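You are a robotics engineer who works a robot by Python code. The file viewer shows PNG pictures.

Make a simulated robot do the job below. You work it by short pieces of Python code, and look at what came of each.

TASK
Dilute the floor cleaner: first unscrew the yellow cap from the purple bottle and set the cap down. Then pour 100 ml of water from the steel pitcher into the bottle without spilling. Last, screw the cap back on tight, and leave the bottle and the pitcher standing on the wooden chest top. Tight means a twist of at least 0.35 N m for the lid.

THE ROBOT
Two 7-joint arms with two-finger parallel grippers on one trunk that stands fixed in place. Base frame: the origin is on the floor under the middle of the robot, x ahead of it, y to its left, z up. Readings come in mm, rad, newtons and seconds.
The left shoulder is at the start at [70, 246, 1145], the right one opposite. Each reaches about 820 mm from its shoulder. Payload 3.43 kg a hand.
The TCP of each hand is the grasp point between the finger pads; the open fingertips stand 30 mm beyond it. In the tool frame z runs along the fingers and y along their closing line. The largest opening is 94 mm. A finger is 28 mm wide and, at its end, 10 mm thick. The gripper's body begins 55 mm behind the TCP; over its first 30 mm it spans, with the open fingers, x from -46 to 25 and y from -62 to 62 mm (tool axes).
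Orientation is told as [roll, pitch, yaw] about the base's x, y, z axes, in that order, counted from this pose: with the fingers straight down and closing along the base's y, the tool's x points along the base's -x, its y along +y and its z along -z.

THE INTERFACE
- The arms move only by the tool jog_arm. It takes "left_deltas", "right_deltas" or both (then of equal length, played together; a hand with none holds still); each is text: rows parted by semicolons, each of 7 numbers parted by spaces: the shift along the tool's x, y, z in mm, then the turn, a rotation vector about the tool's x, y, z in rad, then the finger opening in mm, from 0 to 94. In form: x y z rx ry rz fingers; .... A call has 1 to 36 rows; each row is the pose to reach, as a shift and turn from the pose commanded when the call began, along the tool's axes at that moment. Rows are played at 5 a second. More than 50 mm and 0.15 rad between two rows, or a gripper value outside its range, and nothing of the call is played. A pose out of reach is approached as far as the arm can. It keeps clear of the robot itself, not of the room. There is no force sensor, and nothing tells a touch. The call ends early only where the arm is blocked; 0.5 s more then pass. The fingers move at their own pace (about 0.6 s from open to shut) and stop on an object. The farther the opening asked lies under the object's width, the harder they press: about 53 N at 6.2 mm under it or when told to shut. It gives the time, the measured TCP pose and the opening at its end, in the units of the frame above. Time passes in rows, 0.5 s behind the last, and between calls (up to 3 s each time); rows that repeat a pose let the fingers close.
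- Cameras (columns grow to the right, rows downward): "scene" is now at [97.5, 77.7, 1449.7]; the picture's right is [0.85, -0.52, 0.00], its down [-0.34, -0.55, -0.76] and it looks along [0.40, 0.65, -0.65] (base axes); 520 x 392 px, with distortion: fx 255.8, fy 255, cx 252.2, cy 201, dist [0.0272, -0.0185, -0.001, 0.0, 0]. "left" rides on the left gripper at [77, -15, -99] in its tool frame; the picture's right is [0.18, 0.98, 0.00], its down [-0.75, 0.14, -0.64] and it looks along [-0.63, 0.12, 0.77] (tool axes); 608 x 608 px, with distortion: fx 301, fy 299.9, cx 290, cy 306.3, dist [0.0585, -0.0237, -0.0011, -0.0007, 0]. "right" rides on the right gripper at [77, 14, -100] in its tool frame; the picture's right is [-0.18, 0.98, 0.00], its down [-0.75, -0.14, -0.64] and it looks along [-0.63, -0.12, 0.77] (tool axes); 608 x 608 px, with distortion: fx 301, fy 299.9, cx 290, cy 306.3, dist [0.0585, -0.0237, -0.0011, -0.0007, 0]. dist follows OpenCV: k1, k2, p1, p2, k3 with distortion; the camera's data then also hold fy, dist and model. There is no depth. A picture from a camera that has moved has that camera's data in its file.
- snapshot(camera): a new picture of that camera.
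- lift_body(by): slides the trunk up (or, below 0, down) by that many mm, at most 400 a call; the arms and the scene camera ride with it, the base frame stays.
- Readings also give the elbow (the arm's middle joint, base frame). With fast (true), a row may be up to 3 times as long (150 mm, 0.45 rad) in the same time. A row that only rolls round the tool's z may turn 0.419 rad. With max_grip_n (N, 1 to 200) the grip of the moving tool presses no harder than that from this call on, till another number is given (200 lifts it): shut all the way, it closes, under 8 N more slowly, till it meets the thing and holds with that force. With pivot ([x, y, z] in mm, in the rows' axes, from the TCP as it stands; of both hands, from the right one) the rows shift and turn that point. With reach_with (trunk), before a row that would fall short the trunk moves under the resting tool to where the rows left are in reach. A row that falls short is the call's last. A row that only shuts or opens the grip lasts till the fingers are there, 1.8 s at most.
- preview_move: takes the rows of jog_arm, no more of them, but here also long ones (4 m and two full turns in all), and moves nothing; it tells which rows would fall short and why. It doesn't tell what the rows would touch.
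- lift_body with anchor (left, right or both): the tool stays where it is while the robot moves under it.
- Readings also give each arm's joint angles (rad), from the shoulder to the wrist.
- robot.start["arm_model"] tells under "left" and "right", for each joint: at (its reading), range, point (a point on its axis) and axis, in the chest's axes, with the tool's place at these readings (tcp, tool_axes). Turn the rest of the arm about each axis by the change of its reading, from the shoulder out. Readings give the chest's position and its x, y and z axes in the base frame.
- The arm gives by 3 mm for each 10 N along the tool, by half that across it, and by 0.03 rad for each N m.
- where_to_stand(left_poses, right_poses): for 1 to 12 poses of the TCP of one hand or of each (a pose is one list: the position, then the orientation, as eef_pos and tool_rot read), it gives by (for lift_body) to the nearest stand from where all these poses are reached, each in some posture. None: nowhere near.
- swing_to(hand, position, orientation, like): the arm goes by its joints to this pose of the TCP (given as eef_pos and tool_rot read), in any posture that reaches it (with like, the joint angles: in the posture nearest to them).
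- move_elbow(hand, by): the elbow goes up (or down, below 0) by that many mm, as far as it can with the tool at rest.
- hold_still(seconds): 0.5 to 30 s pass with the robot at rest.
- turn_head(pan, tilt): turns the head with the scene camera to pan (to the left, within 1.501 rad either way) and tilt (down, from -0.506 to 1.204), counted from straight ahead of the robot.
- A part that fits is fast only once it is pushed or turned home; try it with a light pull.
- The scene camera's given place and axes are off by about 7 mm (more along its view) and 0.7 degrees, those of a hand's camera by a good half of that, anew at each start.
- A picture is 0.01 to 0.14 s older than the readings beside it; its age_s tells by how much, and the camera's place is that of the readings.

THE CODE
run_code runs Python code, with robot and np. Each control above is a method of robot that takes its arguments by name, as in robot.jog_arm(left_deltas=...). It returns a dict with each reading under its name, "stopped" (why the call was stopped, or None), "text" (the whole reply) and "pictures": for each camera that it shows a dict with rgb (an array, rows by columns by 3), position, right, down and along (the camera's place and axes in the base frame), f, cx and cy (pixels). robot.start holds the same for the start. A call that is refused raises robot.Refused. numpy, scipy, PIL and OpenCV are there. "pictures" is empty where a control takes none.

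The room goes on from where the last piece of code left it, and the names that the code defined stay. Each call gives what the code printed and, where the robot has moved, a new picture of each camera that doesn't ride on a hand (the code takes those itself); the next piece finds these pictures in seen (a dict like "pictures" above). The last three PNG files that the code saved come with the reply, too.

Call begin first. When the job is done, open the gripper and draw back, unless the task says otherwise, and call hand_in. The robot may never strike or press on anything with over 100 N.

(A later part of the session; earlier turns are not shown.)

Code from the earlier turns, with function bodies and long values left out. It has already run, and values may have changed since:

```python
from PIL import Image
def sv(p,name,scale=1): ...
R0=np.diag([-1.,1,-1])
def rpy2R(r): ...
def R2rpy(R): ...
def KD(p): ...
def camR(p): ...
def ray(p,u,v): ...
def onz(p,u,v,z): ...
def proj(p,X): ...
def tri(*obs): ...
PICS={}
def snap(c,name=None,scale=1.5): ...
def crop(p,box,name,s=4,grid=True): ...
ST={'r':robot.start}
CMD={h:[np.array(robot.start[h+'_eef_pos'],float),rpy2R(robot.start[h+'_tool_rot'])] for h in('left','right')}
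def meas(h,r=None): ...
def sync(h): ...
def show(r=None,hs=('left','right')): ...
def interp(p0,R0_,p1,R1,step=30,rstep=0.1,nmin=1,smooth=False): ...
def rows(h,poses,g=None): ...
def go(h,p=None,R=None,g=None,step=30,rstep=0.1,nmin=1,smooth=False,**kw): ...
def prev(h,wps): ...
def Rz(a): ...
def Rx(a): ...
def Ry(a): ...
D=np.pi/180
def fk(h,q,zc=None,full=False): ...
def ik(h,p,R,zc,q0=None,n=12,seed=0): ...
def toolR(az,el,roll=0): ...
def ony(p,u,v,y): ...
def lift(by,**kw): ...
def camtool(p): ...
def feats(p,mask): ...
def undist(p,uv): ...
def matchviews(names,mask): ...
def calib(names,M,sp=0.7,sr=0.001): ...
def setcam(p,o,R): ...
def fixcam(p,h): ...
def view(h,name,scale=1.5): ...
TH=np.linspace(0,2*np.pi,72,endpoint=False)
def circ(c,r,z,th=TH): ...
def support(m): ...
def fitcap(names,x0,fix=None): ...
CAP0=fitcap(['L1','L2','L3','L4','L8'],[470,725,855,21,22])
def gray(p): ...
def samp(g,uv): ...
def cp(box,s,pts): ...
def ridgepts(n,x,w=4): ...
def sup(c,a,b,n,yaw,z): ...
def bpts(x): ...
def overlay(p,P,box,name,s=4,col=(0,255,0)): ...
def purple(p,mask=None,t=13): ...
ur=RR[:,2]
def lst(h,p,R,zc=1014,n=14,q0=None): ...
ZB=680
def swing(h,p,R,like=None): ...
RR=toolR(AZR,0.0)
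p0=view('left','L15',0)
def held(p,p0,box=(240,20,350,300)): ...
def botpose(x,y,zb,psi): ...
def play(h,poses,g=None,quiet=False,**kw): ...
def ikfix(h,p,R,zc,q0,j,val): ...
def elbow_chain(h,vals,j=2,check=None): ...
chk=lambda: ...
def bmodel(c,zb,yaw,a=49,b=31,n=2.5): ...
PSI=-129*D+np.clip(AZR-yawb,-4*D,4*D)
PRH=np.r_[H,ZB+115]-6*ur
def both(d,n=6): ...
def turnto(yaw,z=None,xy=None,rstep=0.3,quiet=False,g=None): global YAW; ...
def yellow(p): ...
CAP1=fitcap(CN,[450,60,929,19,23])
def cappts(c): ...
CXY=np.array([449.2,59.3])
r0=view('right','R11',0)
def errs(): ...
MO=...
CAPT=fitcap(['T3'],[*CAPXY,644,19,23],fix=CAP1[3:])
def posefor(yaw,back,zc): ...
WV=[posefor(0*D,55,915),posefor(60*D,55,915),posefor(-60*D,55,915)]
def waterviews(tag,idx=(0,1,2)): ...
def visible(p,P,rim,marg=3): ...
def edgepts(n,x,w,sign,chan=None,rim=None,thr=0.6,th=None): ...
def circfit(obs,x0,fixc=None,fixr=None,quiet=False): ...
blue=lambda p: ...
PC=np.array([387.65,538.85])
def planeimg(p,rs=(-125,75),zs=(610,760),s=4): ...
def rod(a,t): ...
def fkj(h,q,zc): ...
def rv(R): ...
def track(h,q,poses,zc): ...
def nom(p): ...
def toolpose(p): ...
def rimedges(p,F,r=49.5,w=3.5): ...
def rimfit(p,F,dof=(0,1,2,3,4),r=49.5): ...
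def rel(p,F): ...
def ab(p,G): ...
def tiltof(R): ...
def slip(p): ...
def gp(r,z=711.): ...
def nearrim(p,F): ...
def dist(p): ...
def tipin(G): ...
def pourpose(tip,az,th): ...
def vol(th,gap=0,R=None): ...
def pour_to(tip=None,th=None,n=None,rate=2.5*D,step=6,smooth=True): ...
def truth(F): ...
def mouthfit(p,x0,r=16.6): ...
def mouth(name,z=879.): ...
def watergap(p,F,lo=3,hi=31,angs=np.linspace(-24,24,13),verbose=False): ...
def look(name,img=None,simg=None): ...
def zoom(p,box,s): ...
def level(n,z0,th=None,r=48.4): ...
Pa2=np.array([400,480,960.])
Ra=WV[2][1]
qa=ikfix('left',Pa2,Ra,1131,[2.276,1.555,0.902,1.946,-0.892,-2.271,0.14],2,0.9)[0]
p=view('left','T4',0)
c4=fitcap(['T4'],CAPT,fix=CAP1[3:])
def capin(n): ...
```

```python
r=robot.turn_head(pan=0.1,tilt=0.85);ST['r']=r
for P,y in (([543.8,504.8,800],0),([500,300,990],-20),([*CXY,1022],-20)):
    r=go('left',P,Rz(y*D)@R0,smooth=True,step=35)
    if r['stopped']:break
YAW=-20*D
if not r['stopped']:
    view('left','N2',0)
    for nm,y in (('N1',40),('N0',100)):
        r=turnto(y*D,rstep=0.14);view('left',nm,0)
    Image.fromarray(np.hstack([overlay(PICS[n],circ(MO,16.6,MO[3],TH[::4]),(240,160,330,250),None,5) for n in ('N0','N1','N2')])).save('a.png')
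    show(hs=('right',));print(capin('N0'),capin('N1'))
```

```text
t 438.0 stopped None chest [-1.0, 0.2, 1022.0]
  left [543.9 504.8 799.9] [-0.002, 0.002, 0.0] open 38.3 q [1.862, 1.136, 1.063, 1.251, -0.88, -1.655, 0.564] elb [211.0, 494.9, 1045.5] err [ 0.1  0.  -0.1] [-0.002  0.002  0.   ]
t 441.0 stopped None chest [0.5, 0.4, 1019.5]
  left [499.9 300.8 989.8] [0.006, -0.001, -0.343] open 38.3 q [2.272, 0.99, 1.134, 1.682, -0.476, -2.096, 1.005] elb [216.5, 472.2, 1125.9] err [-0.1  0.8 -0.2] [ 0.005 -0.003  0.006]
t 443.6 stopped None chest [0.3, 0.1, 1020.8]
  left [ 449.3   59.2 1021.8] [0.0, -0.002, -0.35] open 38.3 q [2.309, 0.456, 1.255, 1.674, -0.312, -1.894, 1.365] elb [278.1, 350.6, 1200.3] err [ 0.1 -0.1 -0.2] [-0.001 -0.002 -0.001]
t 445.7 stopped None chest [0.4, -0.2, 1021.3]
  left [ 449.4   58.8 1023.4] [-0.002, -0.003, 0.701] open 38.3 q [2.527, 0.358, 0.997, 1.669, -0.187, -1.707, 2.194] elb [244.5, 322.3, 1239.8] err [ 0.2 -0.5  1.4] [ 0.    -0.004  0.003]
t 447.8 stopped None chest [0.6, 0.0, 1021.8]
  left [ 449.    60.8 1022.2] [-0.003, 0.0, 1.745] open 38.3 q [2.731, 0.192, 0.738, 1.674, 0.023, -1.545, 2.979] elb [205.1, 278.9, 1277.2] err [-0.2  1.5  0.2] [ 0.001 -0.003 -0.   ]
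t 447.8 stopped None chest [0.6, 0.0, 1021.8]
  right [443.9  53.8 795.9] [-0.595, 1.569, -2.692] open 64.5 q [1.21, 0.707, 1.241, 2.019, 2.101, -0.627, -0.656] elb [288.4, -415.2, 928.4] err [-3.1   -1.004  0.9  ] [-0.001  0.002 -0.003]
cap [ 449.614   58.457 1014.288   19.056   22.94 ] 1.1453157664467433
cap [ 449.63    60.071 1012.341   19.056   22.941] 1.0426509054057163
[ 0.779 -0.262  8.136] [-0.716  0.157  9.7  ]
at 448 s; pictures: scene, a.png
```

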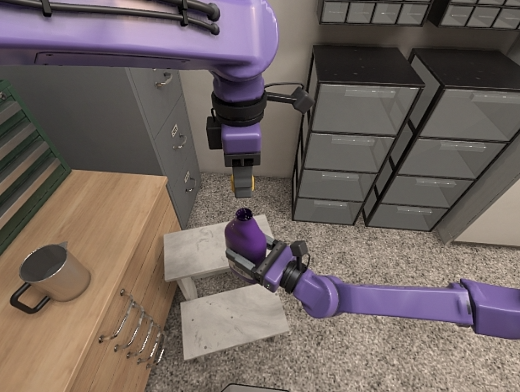

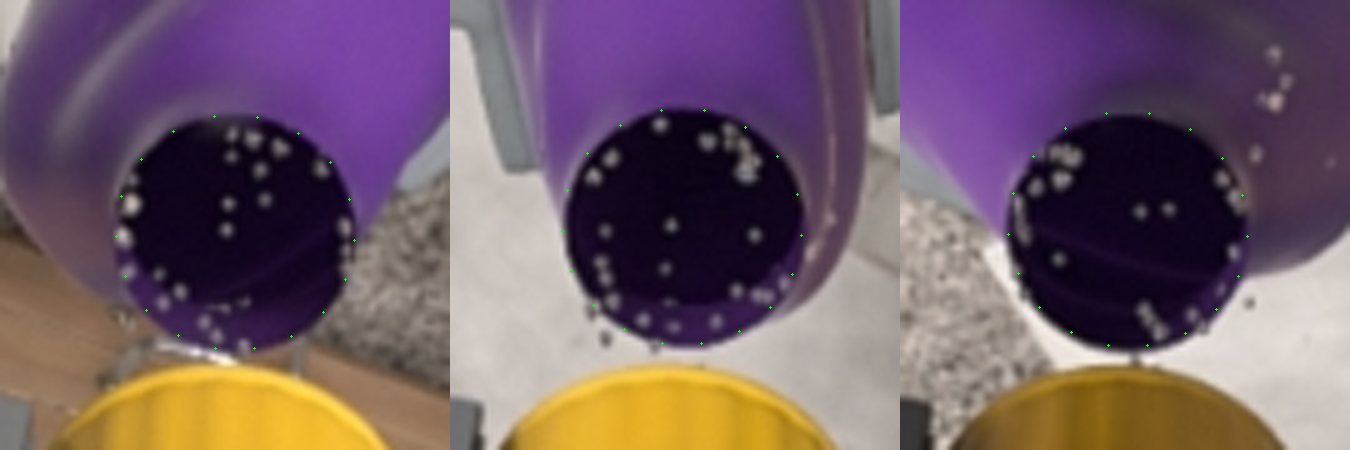

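```python
def st(tag):
    pl=view('left','tmpL',0);pr=view('right','tmpR',0);P,R=toolpose(pl)
    print(tag,'Ltool',np.round(P-CMD['left'][0],1),np.round(1000*rv(R@CMD['left'][1].T)),'Rcam',np.round(pr['position0']-RC0,1),np.round(1000*rv(nom(pr)[1]@RR0.T)),'o',ST['r']['left_opening'],ST['r']['right_opening'],'j7',ST['r']['left_joint angles'][6])
pr=view('right','R19',0);RC0,RR0=nom(pr)
turnto(97*D,rstep=0.1,quiet=True)
go('left',[*CXY,960],smooth=True,step=15,quiet=True);st(960)
for z in (952,948,945,943,941):
    go('left',[*CXY,z],nmin=2,quiet=True);st(z)
crop(PICS['tmpL'],(170,80,420,350),'a.png',3,False)
s=view('scene','S7',0);crop(s,(200,160,300,270),'b.png',7,False)
```

```text
960 Ltool [-0.7 -1.1  1.5] [ 4. -5.  2.] Rcam [ 0.  -0.2 -0.3] [ 0.  0. -0.] o 38.3 64.5 j7 2.882
952 Ltool [ 1.4 -0.7  5.5] [  5. -11.   2.] Rcam [ 1.7 -1.  -0.2] [-8.  9.  0.] o 38.3 64.5 j7 2.878
948 Ltool [ 0.8 -0.8  1.1] [ 2. -5.  2.] Rcam [ 0.3 -0.2  0.7] [ 1. -1.  1.] o 38.3 64.5 j7 2.871
945 Ltool [ 1.  -0.5  0.9] [ 0. -3.  3.] Rcam [ 0.2 -0.2  0.6] [ 1. -1.  1.] o 38.3 64.5 j7 2.868
943 Ltool [-0.5 -0.6 -0.1] [-4. -1.  3.] Rcam [0.1 0.3 0.7] [-1. -3.  2.] o 38.3 64.5 j7 2.862
941 Ltool [ 0.3 -0.2  2.2] [-2.  2.  1.] Rcam [ 0.1  0.  -0.9] [-1. -3.  1.] o 38.3 64.5 j7 2.862
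at 454 s; pictures: scene, a.png, b.png
```

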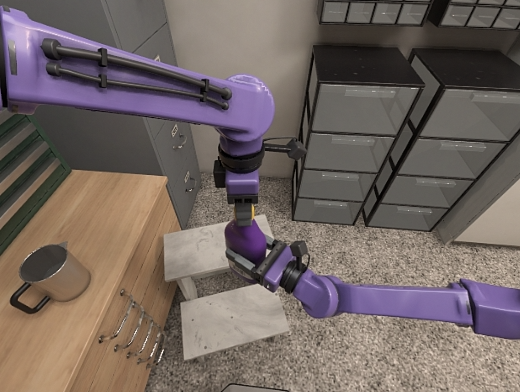

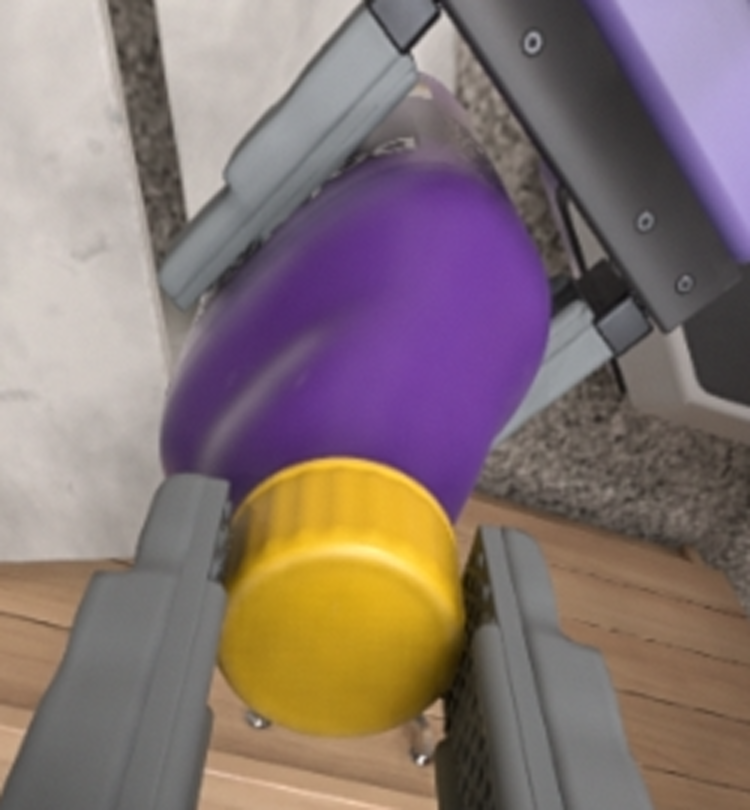

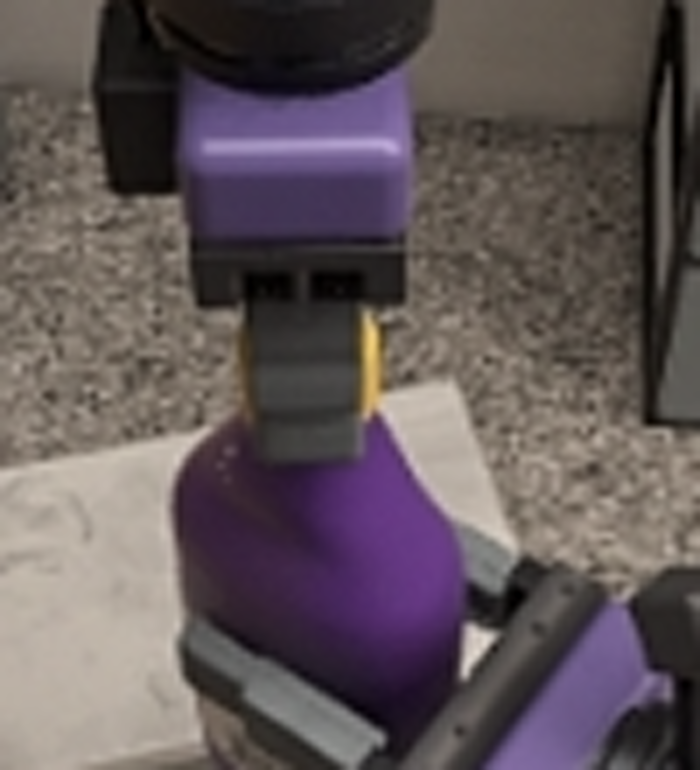

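```python
YS=97*D
def twist():
    P,R=toolpose(PICS['tmpL']);return 1000*rv(R@CMD['left'][1].T)[2],1000*rv(nom(PICS['tmpR'])[1]@RR0.T)[2]
for k in (30,75,120,165,210,240,265,285,300):
    r=turnto(YS-k*D,z=941.3-k/360*3.5,rstep=0.14,quiet=True);st(k)
    tl,tr=twist()
    if r['stopped'] or tl>9 or tr<-9: break
```

```text
30 Ltool [-0.3  0.2  0.8] [1. 4. 3.] Rcam [ 0.5 -0.9 -0.5] [-2. -5. -2.] o 38.3 64.5 j7 2.473
75 Ltool [-0.1  0.7  0.8] [6. 4. 6.] Rcam [-0.3 -0.6 -1. ] [-8.  2. -1.] o 38.2 64.5 j7 1.866
120 Ltool [-0.1  0.8  0.3] [10. -3.  4.] Rcam [ 0.5 -0.3 -0.7] [-2.  7.  0.] o 38.2 64.4 j7 1.23
165 Ltool [0.6 0.4 0.7] [  0. -10.   3.] Rcam [ 0.6 -0.2 -0.8] [0. 8. 0.] o 38.1 64.4 j7 0.574
210 Ltool [ 0.1 -0.4  3.5] [-6. -9.  6.] Rcam [-0.2 -1.6 -1.1] [ 9.  5. -1.] o 38.1 64.4 j7 -0.082
240 Ltool [1.3 0.1 1.4] [-16.  -5.   3.] Rcam [-0.6 -1.5 -1. ] [7. 2. 0.] o 38.1 64.4 j7 -0.536
265 Ltool [0.9 0.3 1. ] [-14.  -1.  20.] Rcam [-0.9 -0.1 -2.4] [  6.  -3. -16.] o 38.1 64.4 j7 -0.895
at 464 s; pictures: scene
```

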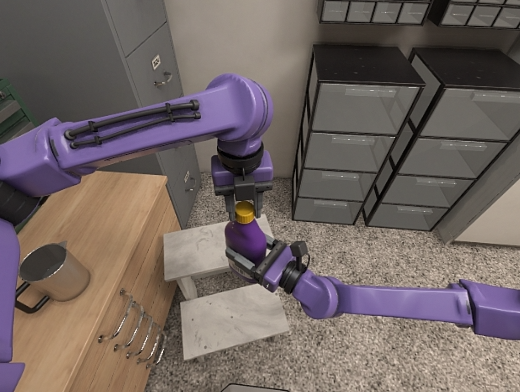

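```python
for k in (269,273,277,281,285):
    r=turnto(YS-k*D,z=939.3,rstep=0.04,quiet=True);st(k)
    tl,tr=twist()
    if r['stopped'] or (tl-3-tr)/2>25: break
robot.hold_still(seconds=1.5);st('held')
Image.fromarray(np.hstack([zoom(PICS['T6'],(215,215,355,345),4),zoom(PICS['tmpL'],(215,215,355,345),4)])).save('a.png')
print(held(PICS['tmpR'],pr,(150,100,370,370)))
```

```text
269 Ltool [0.5 0.6 0.5] [-16.   1.  23.] Rcam [-2.2 -0.4 -0.3] [  6.  -4. -18.] o 38.1 64.4 j7 -0.955
273 Ltool [ 0.2 -1.1  1.2] [-15.   2.  20.] Rcam [-1.9 -0.4 -0.4] [  4.  -5. -19.] o 38.1 64.4 j7 -0.998
277 Ltool [ 1.5 -0.8  0.9] [-15.   2.  39.] Rcam [-3.1  0.4 -1. ] [ -1.  -9. -34.] o 38.1 64.4 j7 -1.045
held Ltool [0.5 1.3 0.1] [-13.   1.  36.] Rcam [-3.4  0.4 -1.1] [  0. -10. -33.] o 38.1 64.4 j7 -1.045
[ 0.15 -0.02]
at 468 s; pictures: scene, a.png
```

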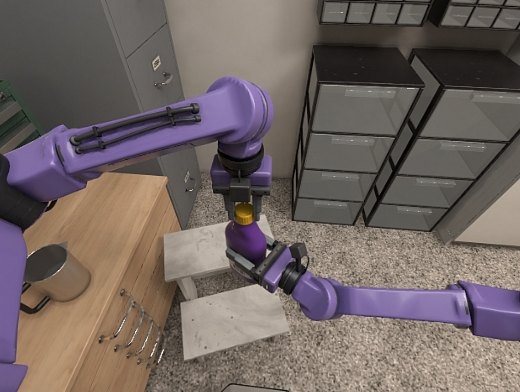

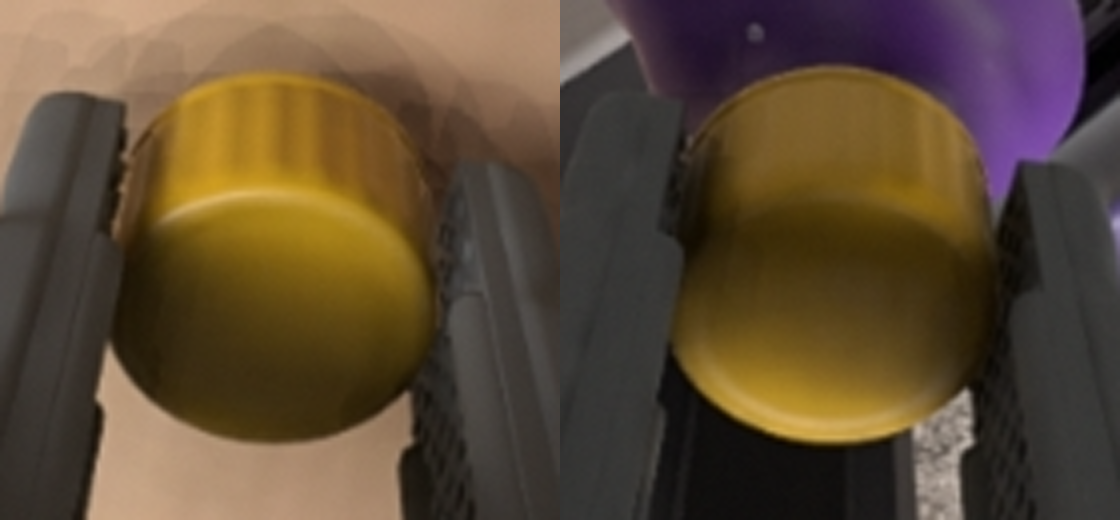

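```python
turnto(YS-274.5*D,rstep=0.02,quiet=True);st('eased')
go('left',g=66,nmin=4,quiet=True);st('open')
go('left',[*CXY,975],smooth=True,step=15,quiet=True)
turnto(-170*D,rstep=0.14,quiet=True);view('left','E2',0)
turnto(-105*D,rstep=0.14,quiet=True);view('left','E1',0)
turnto(-40*D,rstep=0.14);view('left','E0',0)
CAP2=fitcap(['E0','E2'],CAP1,fix=CAP1[3:]);fitcap(['C0','C2'],CAP1,fix=CAP1[3:])
Image.fromarray(np.vstack([np.hstack([zoom(PICS[t+str(k)],(210,140,360,300),3) for k in range(3)]) for t in 'CE'])).save('a.png')
```

```text
eased Ltool [0.8 0.4 1.5] [-12.   5.  12.] Rcam [-0.5  0.8 -2.3] [  5.  -4. -15.] o 38.1 64.4 j7 -1.031
open Ltool [1.2 1.2 0.4] [-2. -2.  4.] Rcam [ 0.   0.1 -0.2] [-0. -0.  1.] o 66.1 64.4 j7 -1.033
t 477.2 stopped None chest [1.1, 0.2, 1020.2]
  left [449.8  59.4 975.3] [-0.003, 0.003, -0.698] open 66.1 q [2.316, 0.449, 1.141, 1.749, -0.401, -1.71, 0.929] elb [281.2, 349.0, 1195.2] err [0.6 0.1 0.3] [-0.     0.004  0.   ]
cap [448.539  58.83  929.237  19.111  22.945] 0.7115141095519225
cap [448.726  59.43  930.613  19.065  22.941] 1.3818819165762644
at 477 s; pictures: scene, a.png
```

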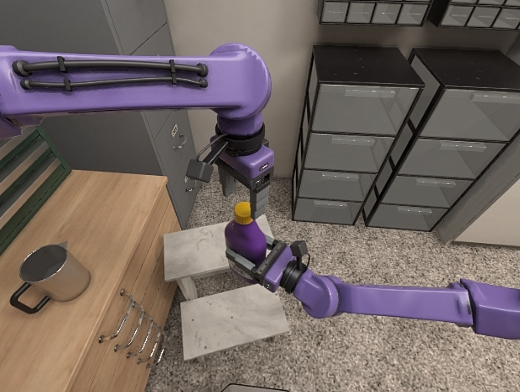

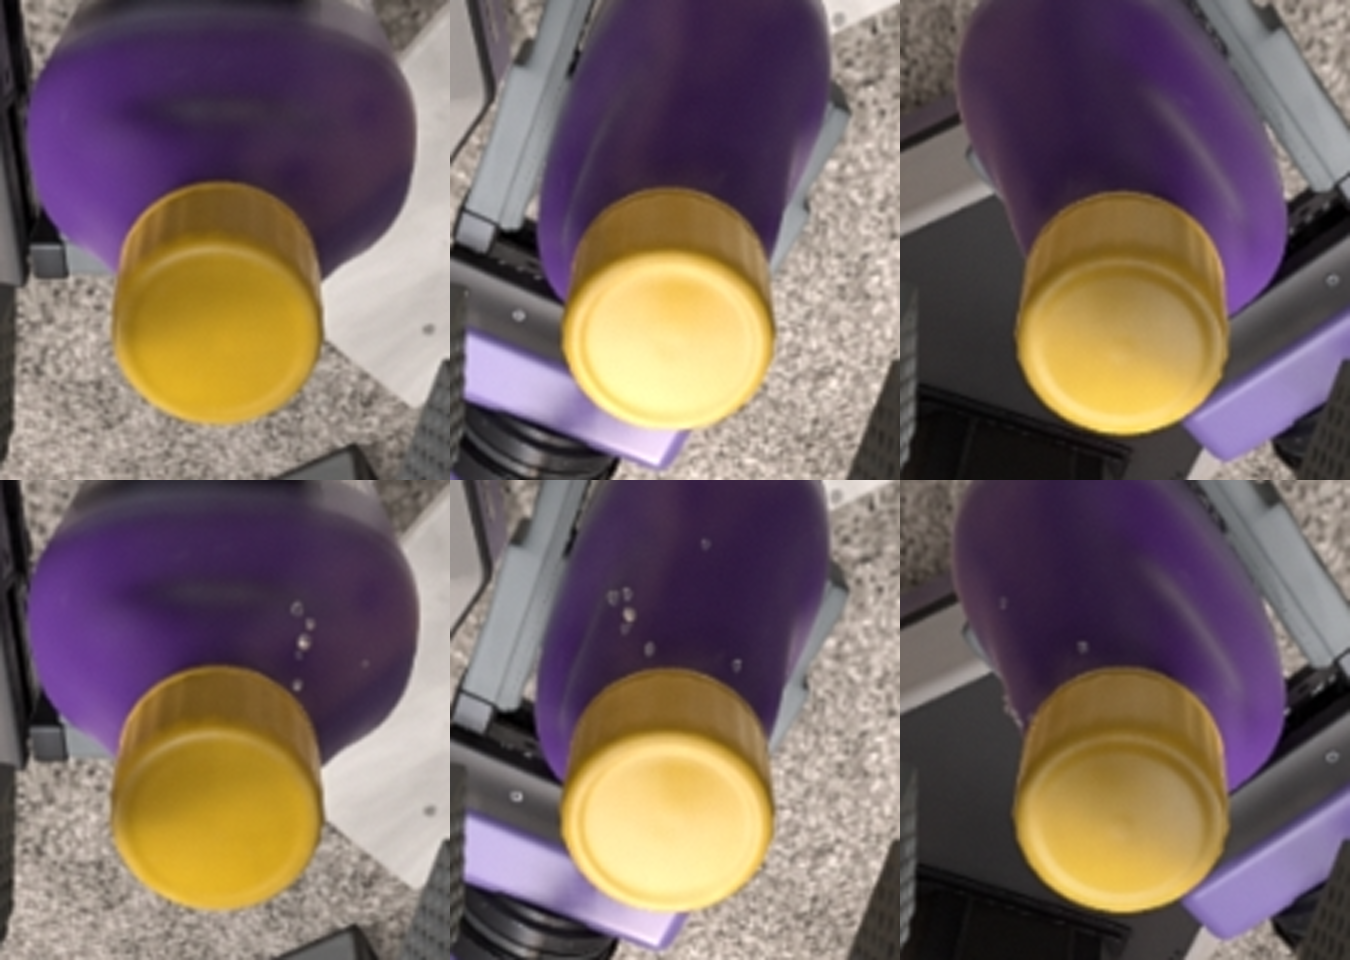

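```python
P,R=botpose(449.0,59.2,ZB,PSI)
back=[botpose(500,200,ZB-10,-100*D),botpose(555,400,655,-55*D),botpose(550,610,647,-15*D),botpose(469,700,640,0),botpose(469,712,622,0)]
r=prev('left',[(P+[0,0,35],R),(P,R)]+back)
go('left',P+[0,0,35],R,smooth=True,quiet=True)
go('left',P,R,smooth=True,step=12,g=46,quiet=True);st('round')
go('left',g=0,nmin=5,quiet=True);st('shut')
pb=view('left','B0',0);print(held(pb,p0,(250,225,335,330)))
go('left',P+[0,0,4],nmin=2,quiet=True);st('pull')
go('left',P+[0,0,1.5],nmin=2,quiet=True);st('eased')
for d in ([0,0,12],[0,0,12],[0,0,-24]): r=both(d,3)
view('left','B1',1.2)
```

```text
every row is in reach
round Ltool [0.5 1.  0.3] [-2. -0. -1.] Rcam [ 0.   0.1 -0.1] [-0. -0.  1.] o 46.0 64.4 j7 0.955
shut Ltool [0.1 1.1 0.1] [-1. -0. -1.] Rcam [-0.3  0.1 -0.4] [-1. -2.  1.] o 38.0 64.4 j7 0.955
[-0.43  0.72]
pull Ltool [-0.4  0.3 -1. ] [-2.  3. -3.] Rcam [-0.7 -0.7  1.2] [ 1. -1.  1.] o 38.0 64.4 j7 0.951
eased Ltool [1.4 0.  0.3] [-2.  4. -3.] Rcam [-0.1  0.1 -0.5] [1. 2. 2.] o 38.0 64.4 j7 0.948
None 38.0 64.4 [-1.184  0.506 -0.221] [-1.5   -0.204  1.2  ]
None 38.0 64.4 [ 0.116 -0.894  0.879] [-0.5   -1.004  2.   ]
None 38.0 64.4 [ 0.516 -0.894 -0.321] [-1.9   -1.304  0.7  ]
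at 486 s; pictures: scene, B1.png
```

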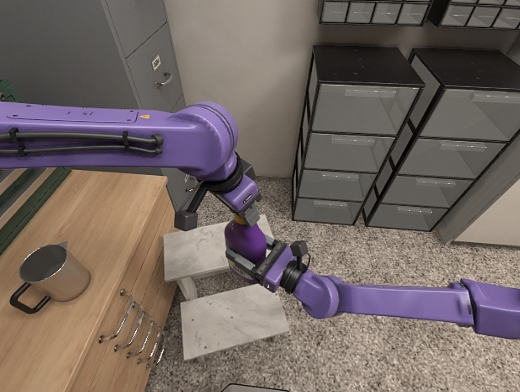

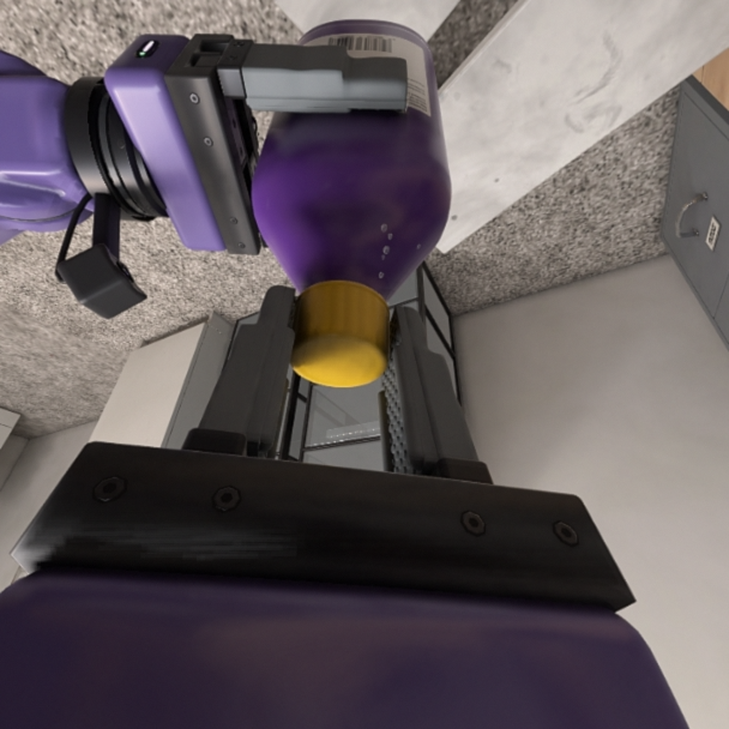

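```python
pb=view('left','B1',0)
go('left',P+[0,0,9],nmin=3,quiet=True);st('pull');h=held(PICS['tmpL'],pb,(250,225,335,330));print(h)
go('left',P+[0,0,2.5],nmin=3,quiet=True);st('eased');h=held(PICS['tmpL'],pb,(250,225,335,330));print(h)
if np.abs(h).max()<1 and abs(ST['r']['left_opening']-38)<0.4:
    go('right',g=94,nmin=4,quiet=True)
    print(held(view('left','B2',0),pb,(250,225,335,330)))
    go('right',PRH-135*ur,RR,smooth=True,step=20)
    pb2=view('left','B3',1.0);print(held(pb2,pb,(250,225,335,330)),held(pb2,p0))
```

```text
pull Ltool [-0.   0.3 -2.8] [ 2.  2. -5.] Rcam [-0.3 -0.6  4.5] [ 4. -7.  3.] o 38.0 64.4 j7 0.949
[-0.02 -0.07]
eased Ltool [ 0.3 -0.1  0.5] [-3.  2. -3.] Rcam [ 0.4 -1.2  1.3] [3. 1. 2.] o 38.0 64.4 j7 0.944
[-0.04 -0.19]
[-0.15 -0.38]
t 491.8 stopped None chest [0.1, -0.4, 1020.5]
  right [378.2 -63.6 795.8] [2.912, 1.566, 0.818] open 93.9 q [1.25, 1.175, 1.056, 2.302, 1.613, -0.641, -0.342] elb [194.1, -504.2, 963.4] err [-1.3  -1.49  0.8 ] [ 0.003 -0.003  0.   ]
[-0.16 -0.4 ] [-0.68  1.55]
at 492 s; pictures: scene, B3.png
```

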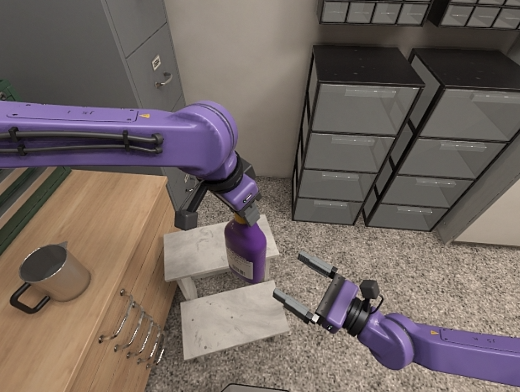

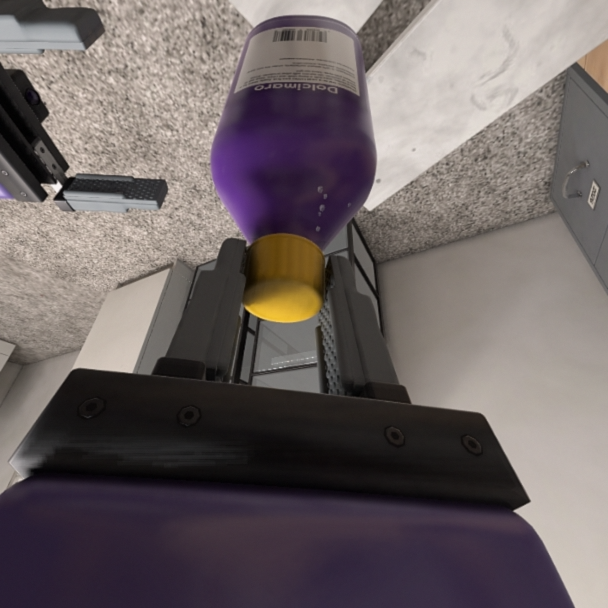

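```python
r=robot.turn_head(pan=0.75,tilt=0.8);ST['r']=r
back=[botpose(500,200,ZB-5,-100*D),botpose(555,400,660,-55*D),botpose(550,610,650,-15*D),botpose(469,710,640,0)]
r=prev('left',back)
if 'every' in r['text']:
    for P,R in back:
        r=go('left',P,R,smooth=True,step=25,rstep=0.1)
        p=view('left','B4',0);print(held(p,pb2))
        if r['stopped'] or abs(r['left_opening']-38)>0.5: break
q=view('right','R20',0);crop(q,(0,0,300,260),'b.png',3,False);sv(p,'a.png',1.1)
```

```text
every row is in reach
t 495.4 stopped None chest [0.5, 0.4, 1020.6]
  left [493.8 200.1 931.5] [-0.002, -0.313, -0.174] open 38.0 q [2.365, 0.929, 0.955, 2.04, -0.965, -1.431, 1.234] elb [218.6, 461.1, 1149.1] err [-0.114 -0.973 -0.021] [-0.002  0.001 -0.   ]
[0.22 0.47]
t 498.5 stopped None chest [0.5, 0.5, 1020.5]
  left [550.7 395.5 917.3] [-0.003, -0.316, 0.614] open 38.0 q [2.429, 1.054, 0.71, 1.723, -1.03, -1.553, 1.597] elb [192.6, 490.2, 1127.6] err [ 0.763 -0.955  0.779] [-0.001 -0.003  0.002]
[0.03 0.98]
t 501.4 stopped None chest [0.5, 1.2, 1021.4]
  left [547.9 604.4 906.8] [0.0, -0.312, 1.308] open 38.0 q [2.313, 1.056, 0.616, 1.157, -0.956, -1.63, 1.754] elb [205.5, 490.7, 1114.4] err [-0.5    0.37   0.279] [-0.002  0.001 -0.001]
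[0.12 0.99]
t 503.6 stopped None chest [0.6, 1.3, 1021.3]
  left [470.4 702.9 896.4] [0.006, -0.314, 1.57] open 38.0 q [2.423, 1.241, 0.545, 1.072, -1.038, -1.716, 1.815] elb [158.3, 515.1, 1086.8] err [ 1.4   -0.92  -0.121] [-0.     0.006  0.001]
[-0.17  0.96]
at 504 s; pictures: scene, b.png, a.png
```

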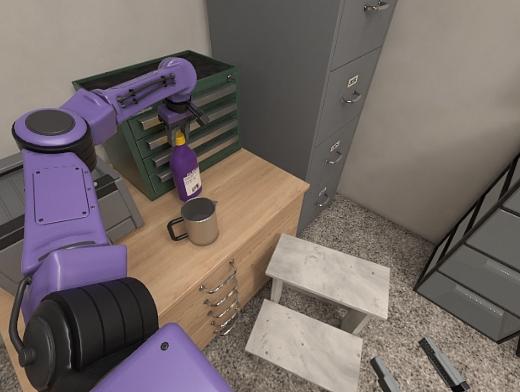

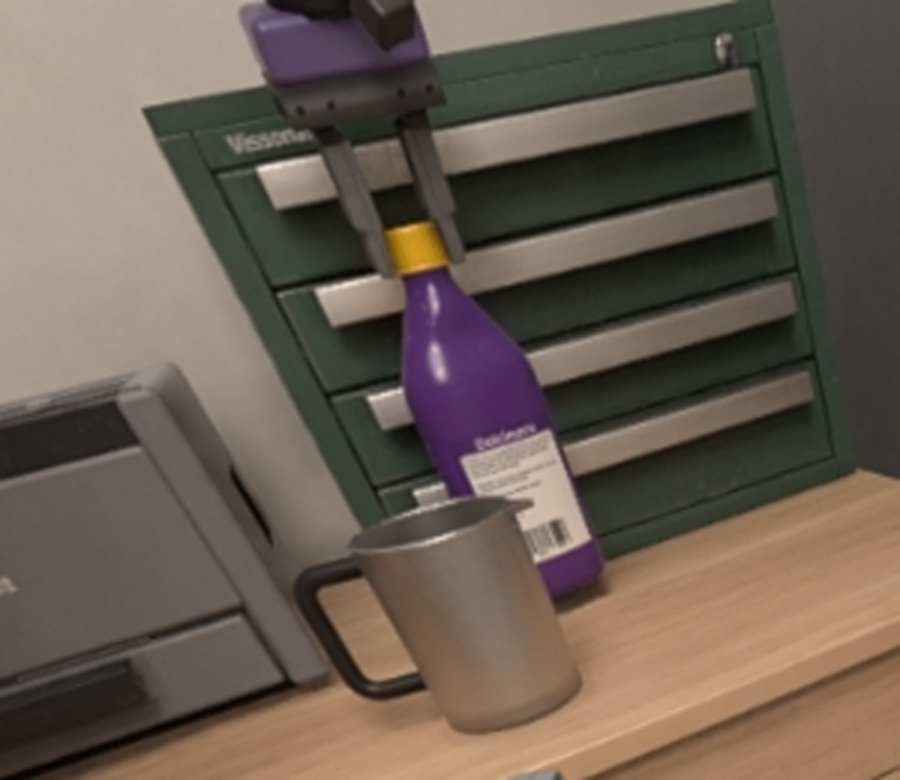

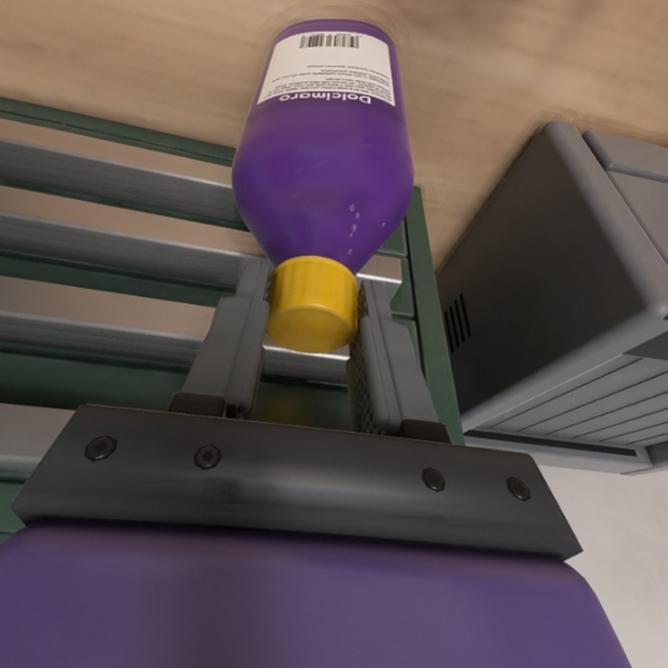

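```python
for zb in (629,624,622,620,618):
    P,R=botpose(469,712,zb,0);go('left',P,R,nmin=3,smooth=True,quiet=True)
    p=view('left','B5',0);e=toolpose(p)[0]-CMD['left'][0];print(zb,np.round(e,1),errs()[:55])
    if e[2]>1.8 and zb<=622: break
go('left',g=44,nmin=3,quiet=True)
go('left',g=70,nmin=3,quiet=True)
go('left',CMD['left'][0]+[0,0,50],smooth=True,step=15,quiet=True)
p=view('left','B6',1.1);fitcap(['B6'],CAP0,fix=CAP0[3:])
```

```text
629 [ 0.7 -0.6 -0.1] l dp [-0.6 -0.5  0.9] dr(mrad) [-0.  6.  1.] o 38.0 | r
624 [-0.2  0.6  0.3] l dp [-0.7 -0.8  0.7] dr(mrad) [-0.  6.  1.] o 38.0 | r
622 [-0.5  0.5  0.2] l dp [-0.6  0.7  0.9] dr(mrad) [2. 4. 0.] o 38.0 | r dp
620 [-0.5  0.4  2.1] l dp [-0.7  0.6  2.8] dr(mrad) [2. 4. 0.] o 38.0 | r dp
cap [468.272 711.464 873.942  18.986  23.24 ] 0.6519120821606881
at 511 s; pictures: scene, B6.png
```

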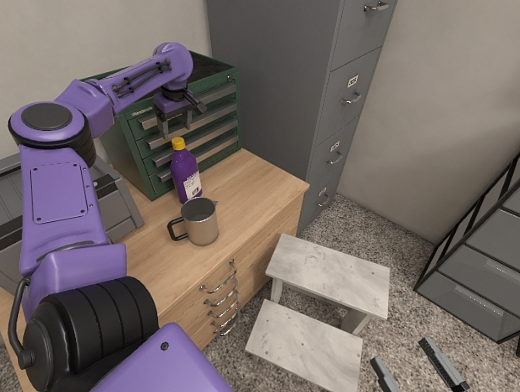

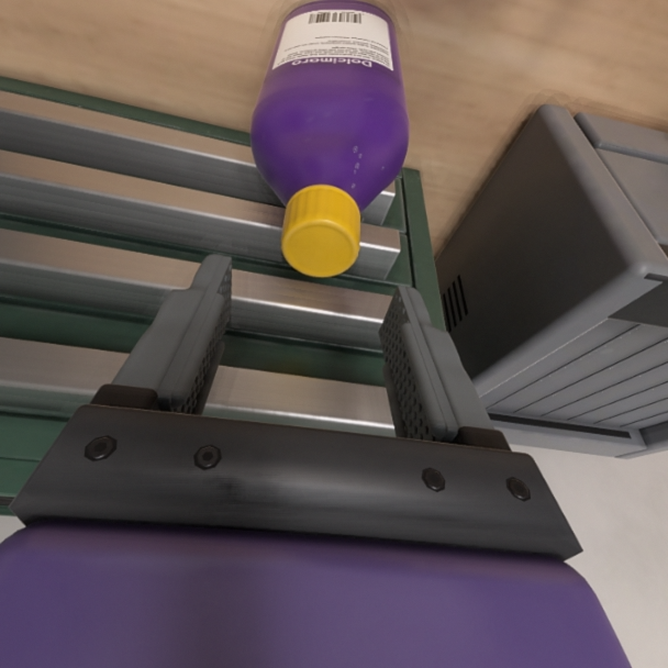

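```python
k3=[(np.array([460,600,1000.]),Rz(70*D)@R0),(np.array([450,330,1000.]),Rz(0*D)@R0)]
r=prev('left',k3)
if 'every' in r['text']:
    for P,R in k3: r=go('left',P,R,g=94,smooth=True,rstep=0.14)
r=robot.hold_still(seconds=2);ST['r']=r
p=view('left','Z0',1.4)
q=view('right','Z1',1.3)
s=view('scene','Z2',0);crop(s,(130,110,420,392),'a.png',3,False)
```

```text
every row is in reach
t 512.6 stopped None chest [-0.7, -0.1, 1020.6]
  left [ 459.8  600.5 1000.3] [0.001, 0.001, 1.223] open 94.2 q [2.684, 1.201, 0.565, 1.168, -0.51, -2.21, 1.813] elb [144.8, 511.0, 1117.3] err [-0.2  0.5  0.3] [-0.001  0.001  0.001]
t 515.7 stopped None chest [0.6, 0.1, 1019.9]
  left [ 449.   329.3 1000.1] [0.004, 0.003, -0.004] open 94.2 q [2.616, 1.105, 0.827, 1.848, -0.408, -2.086, 1.309] elb [163.0, 497.0, 1139.8] err [-1.  -0.7  0.1] [ 0.004  0.003 -0.004]
at 518 s; pictures: scene, Z0.png, Z1.png, a.png
```

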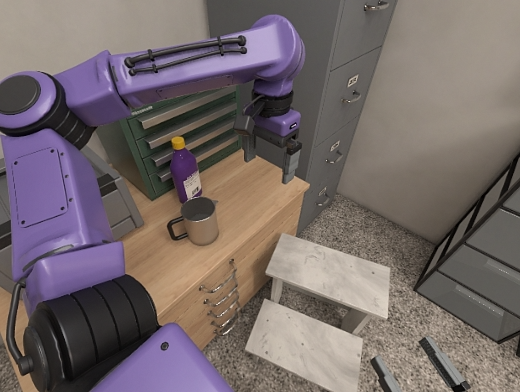

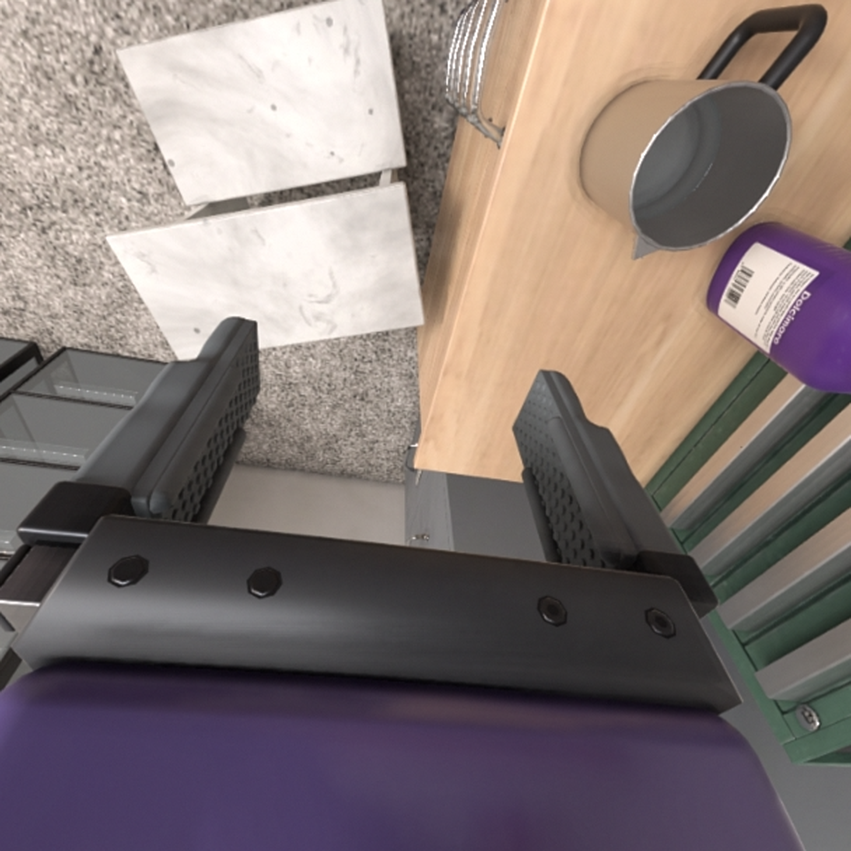

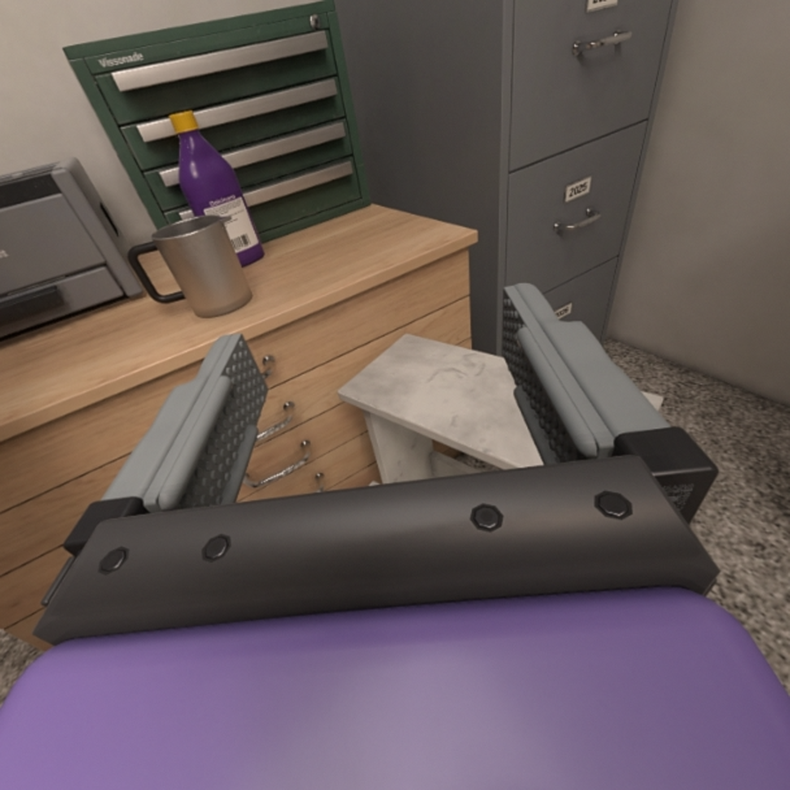

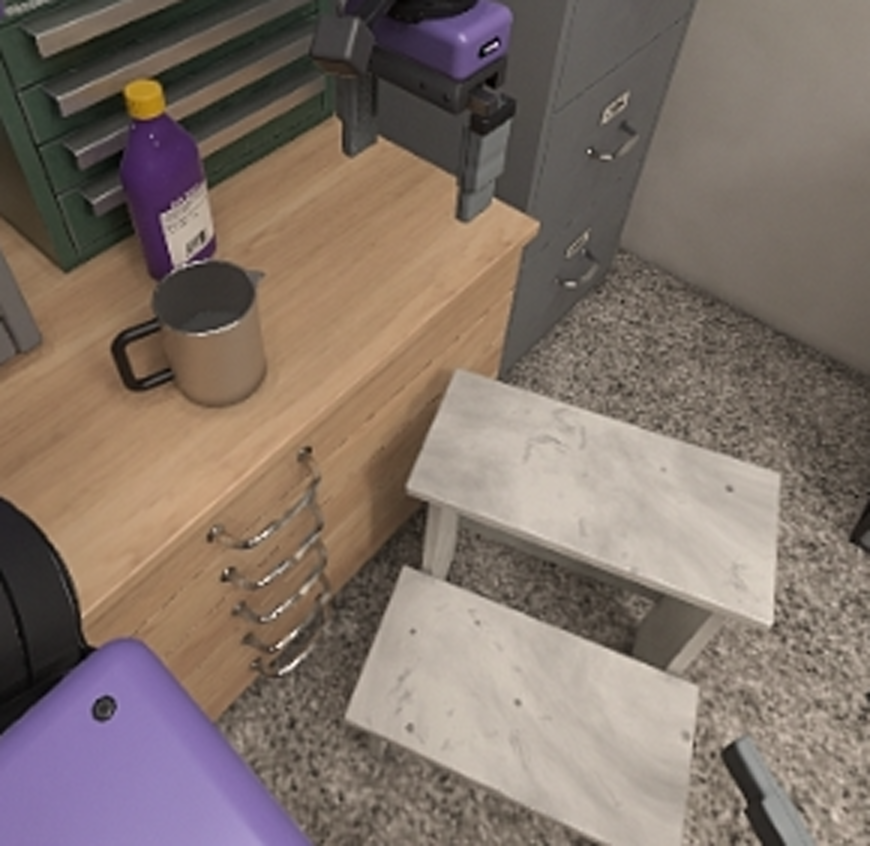

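Request:
hand_in()

```text
Handed in.
```

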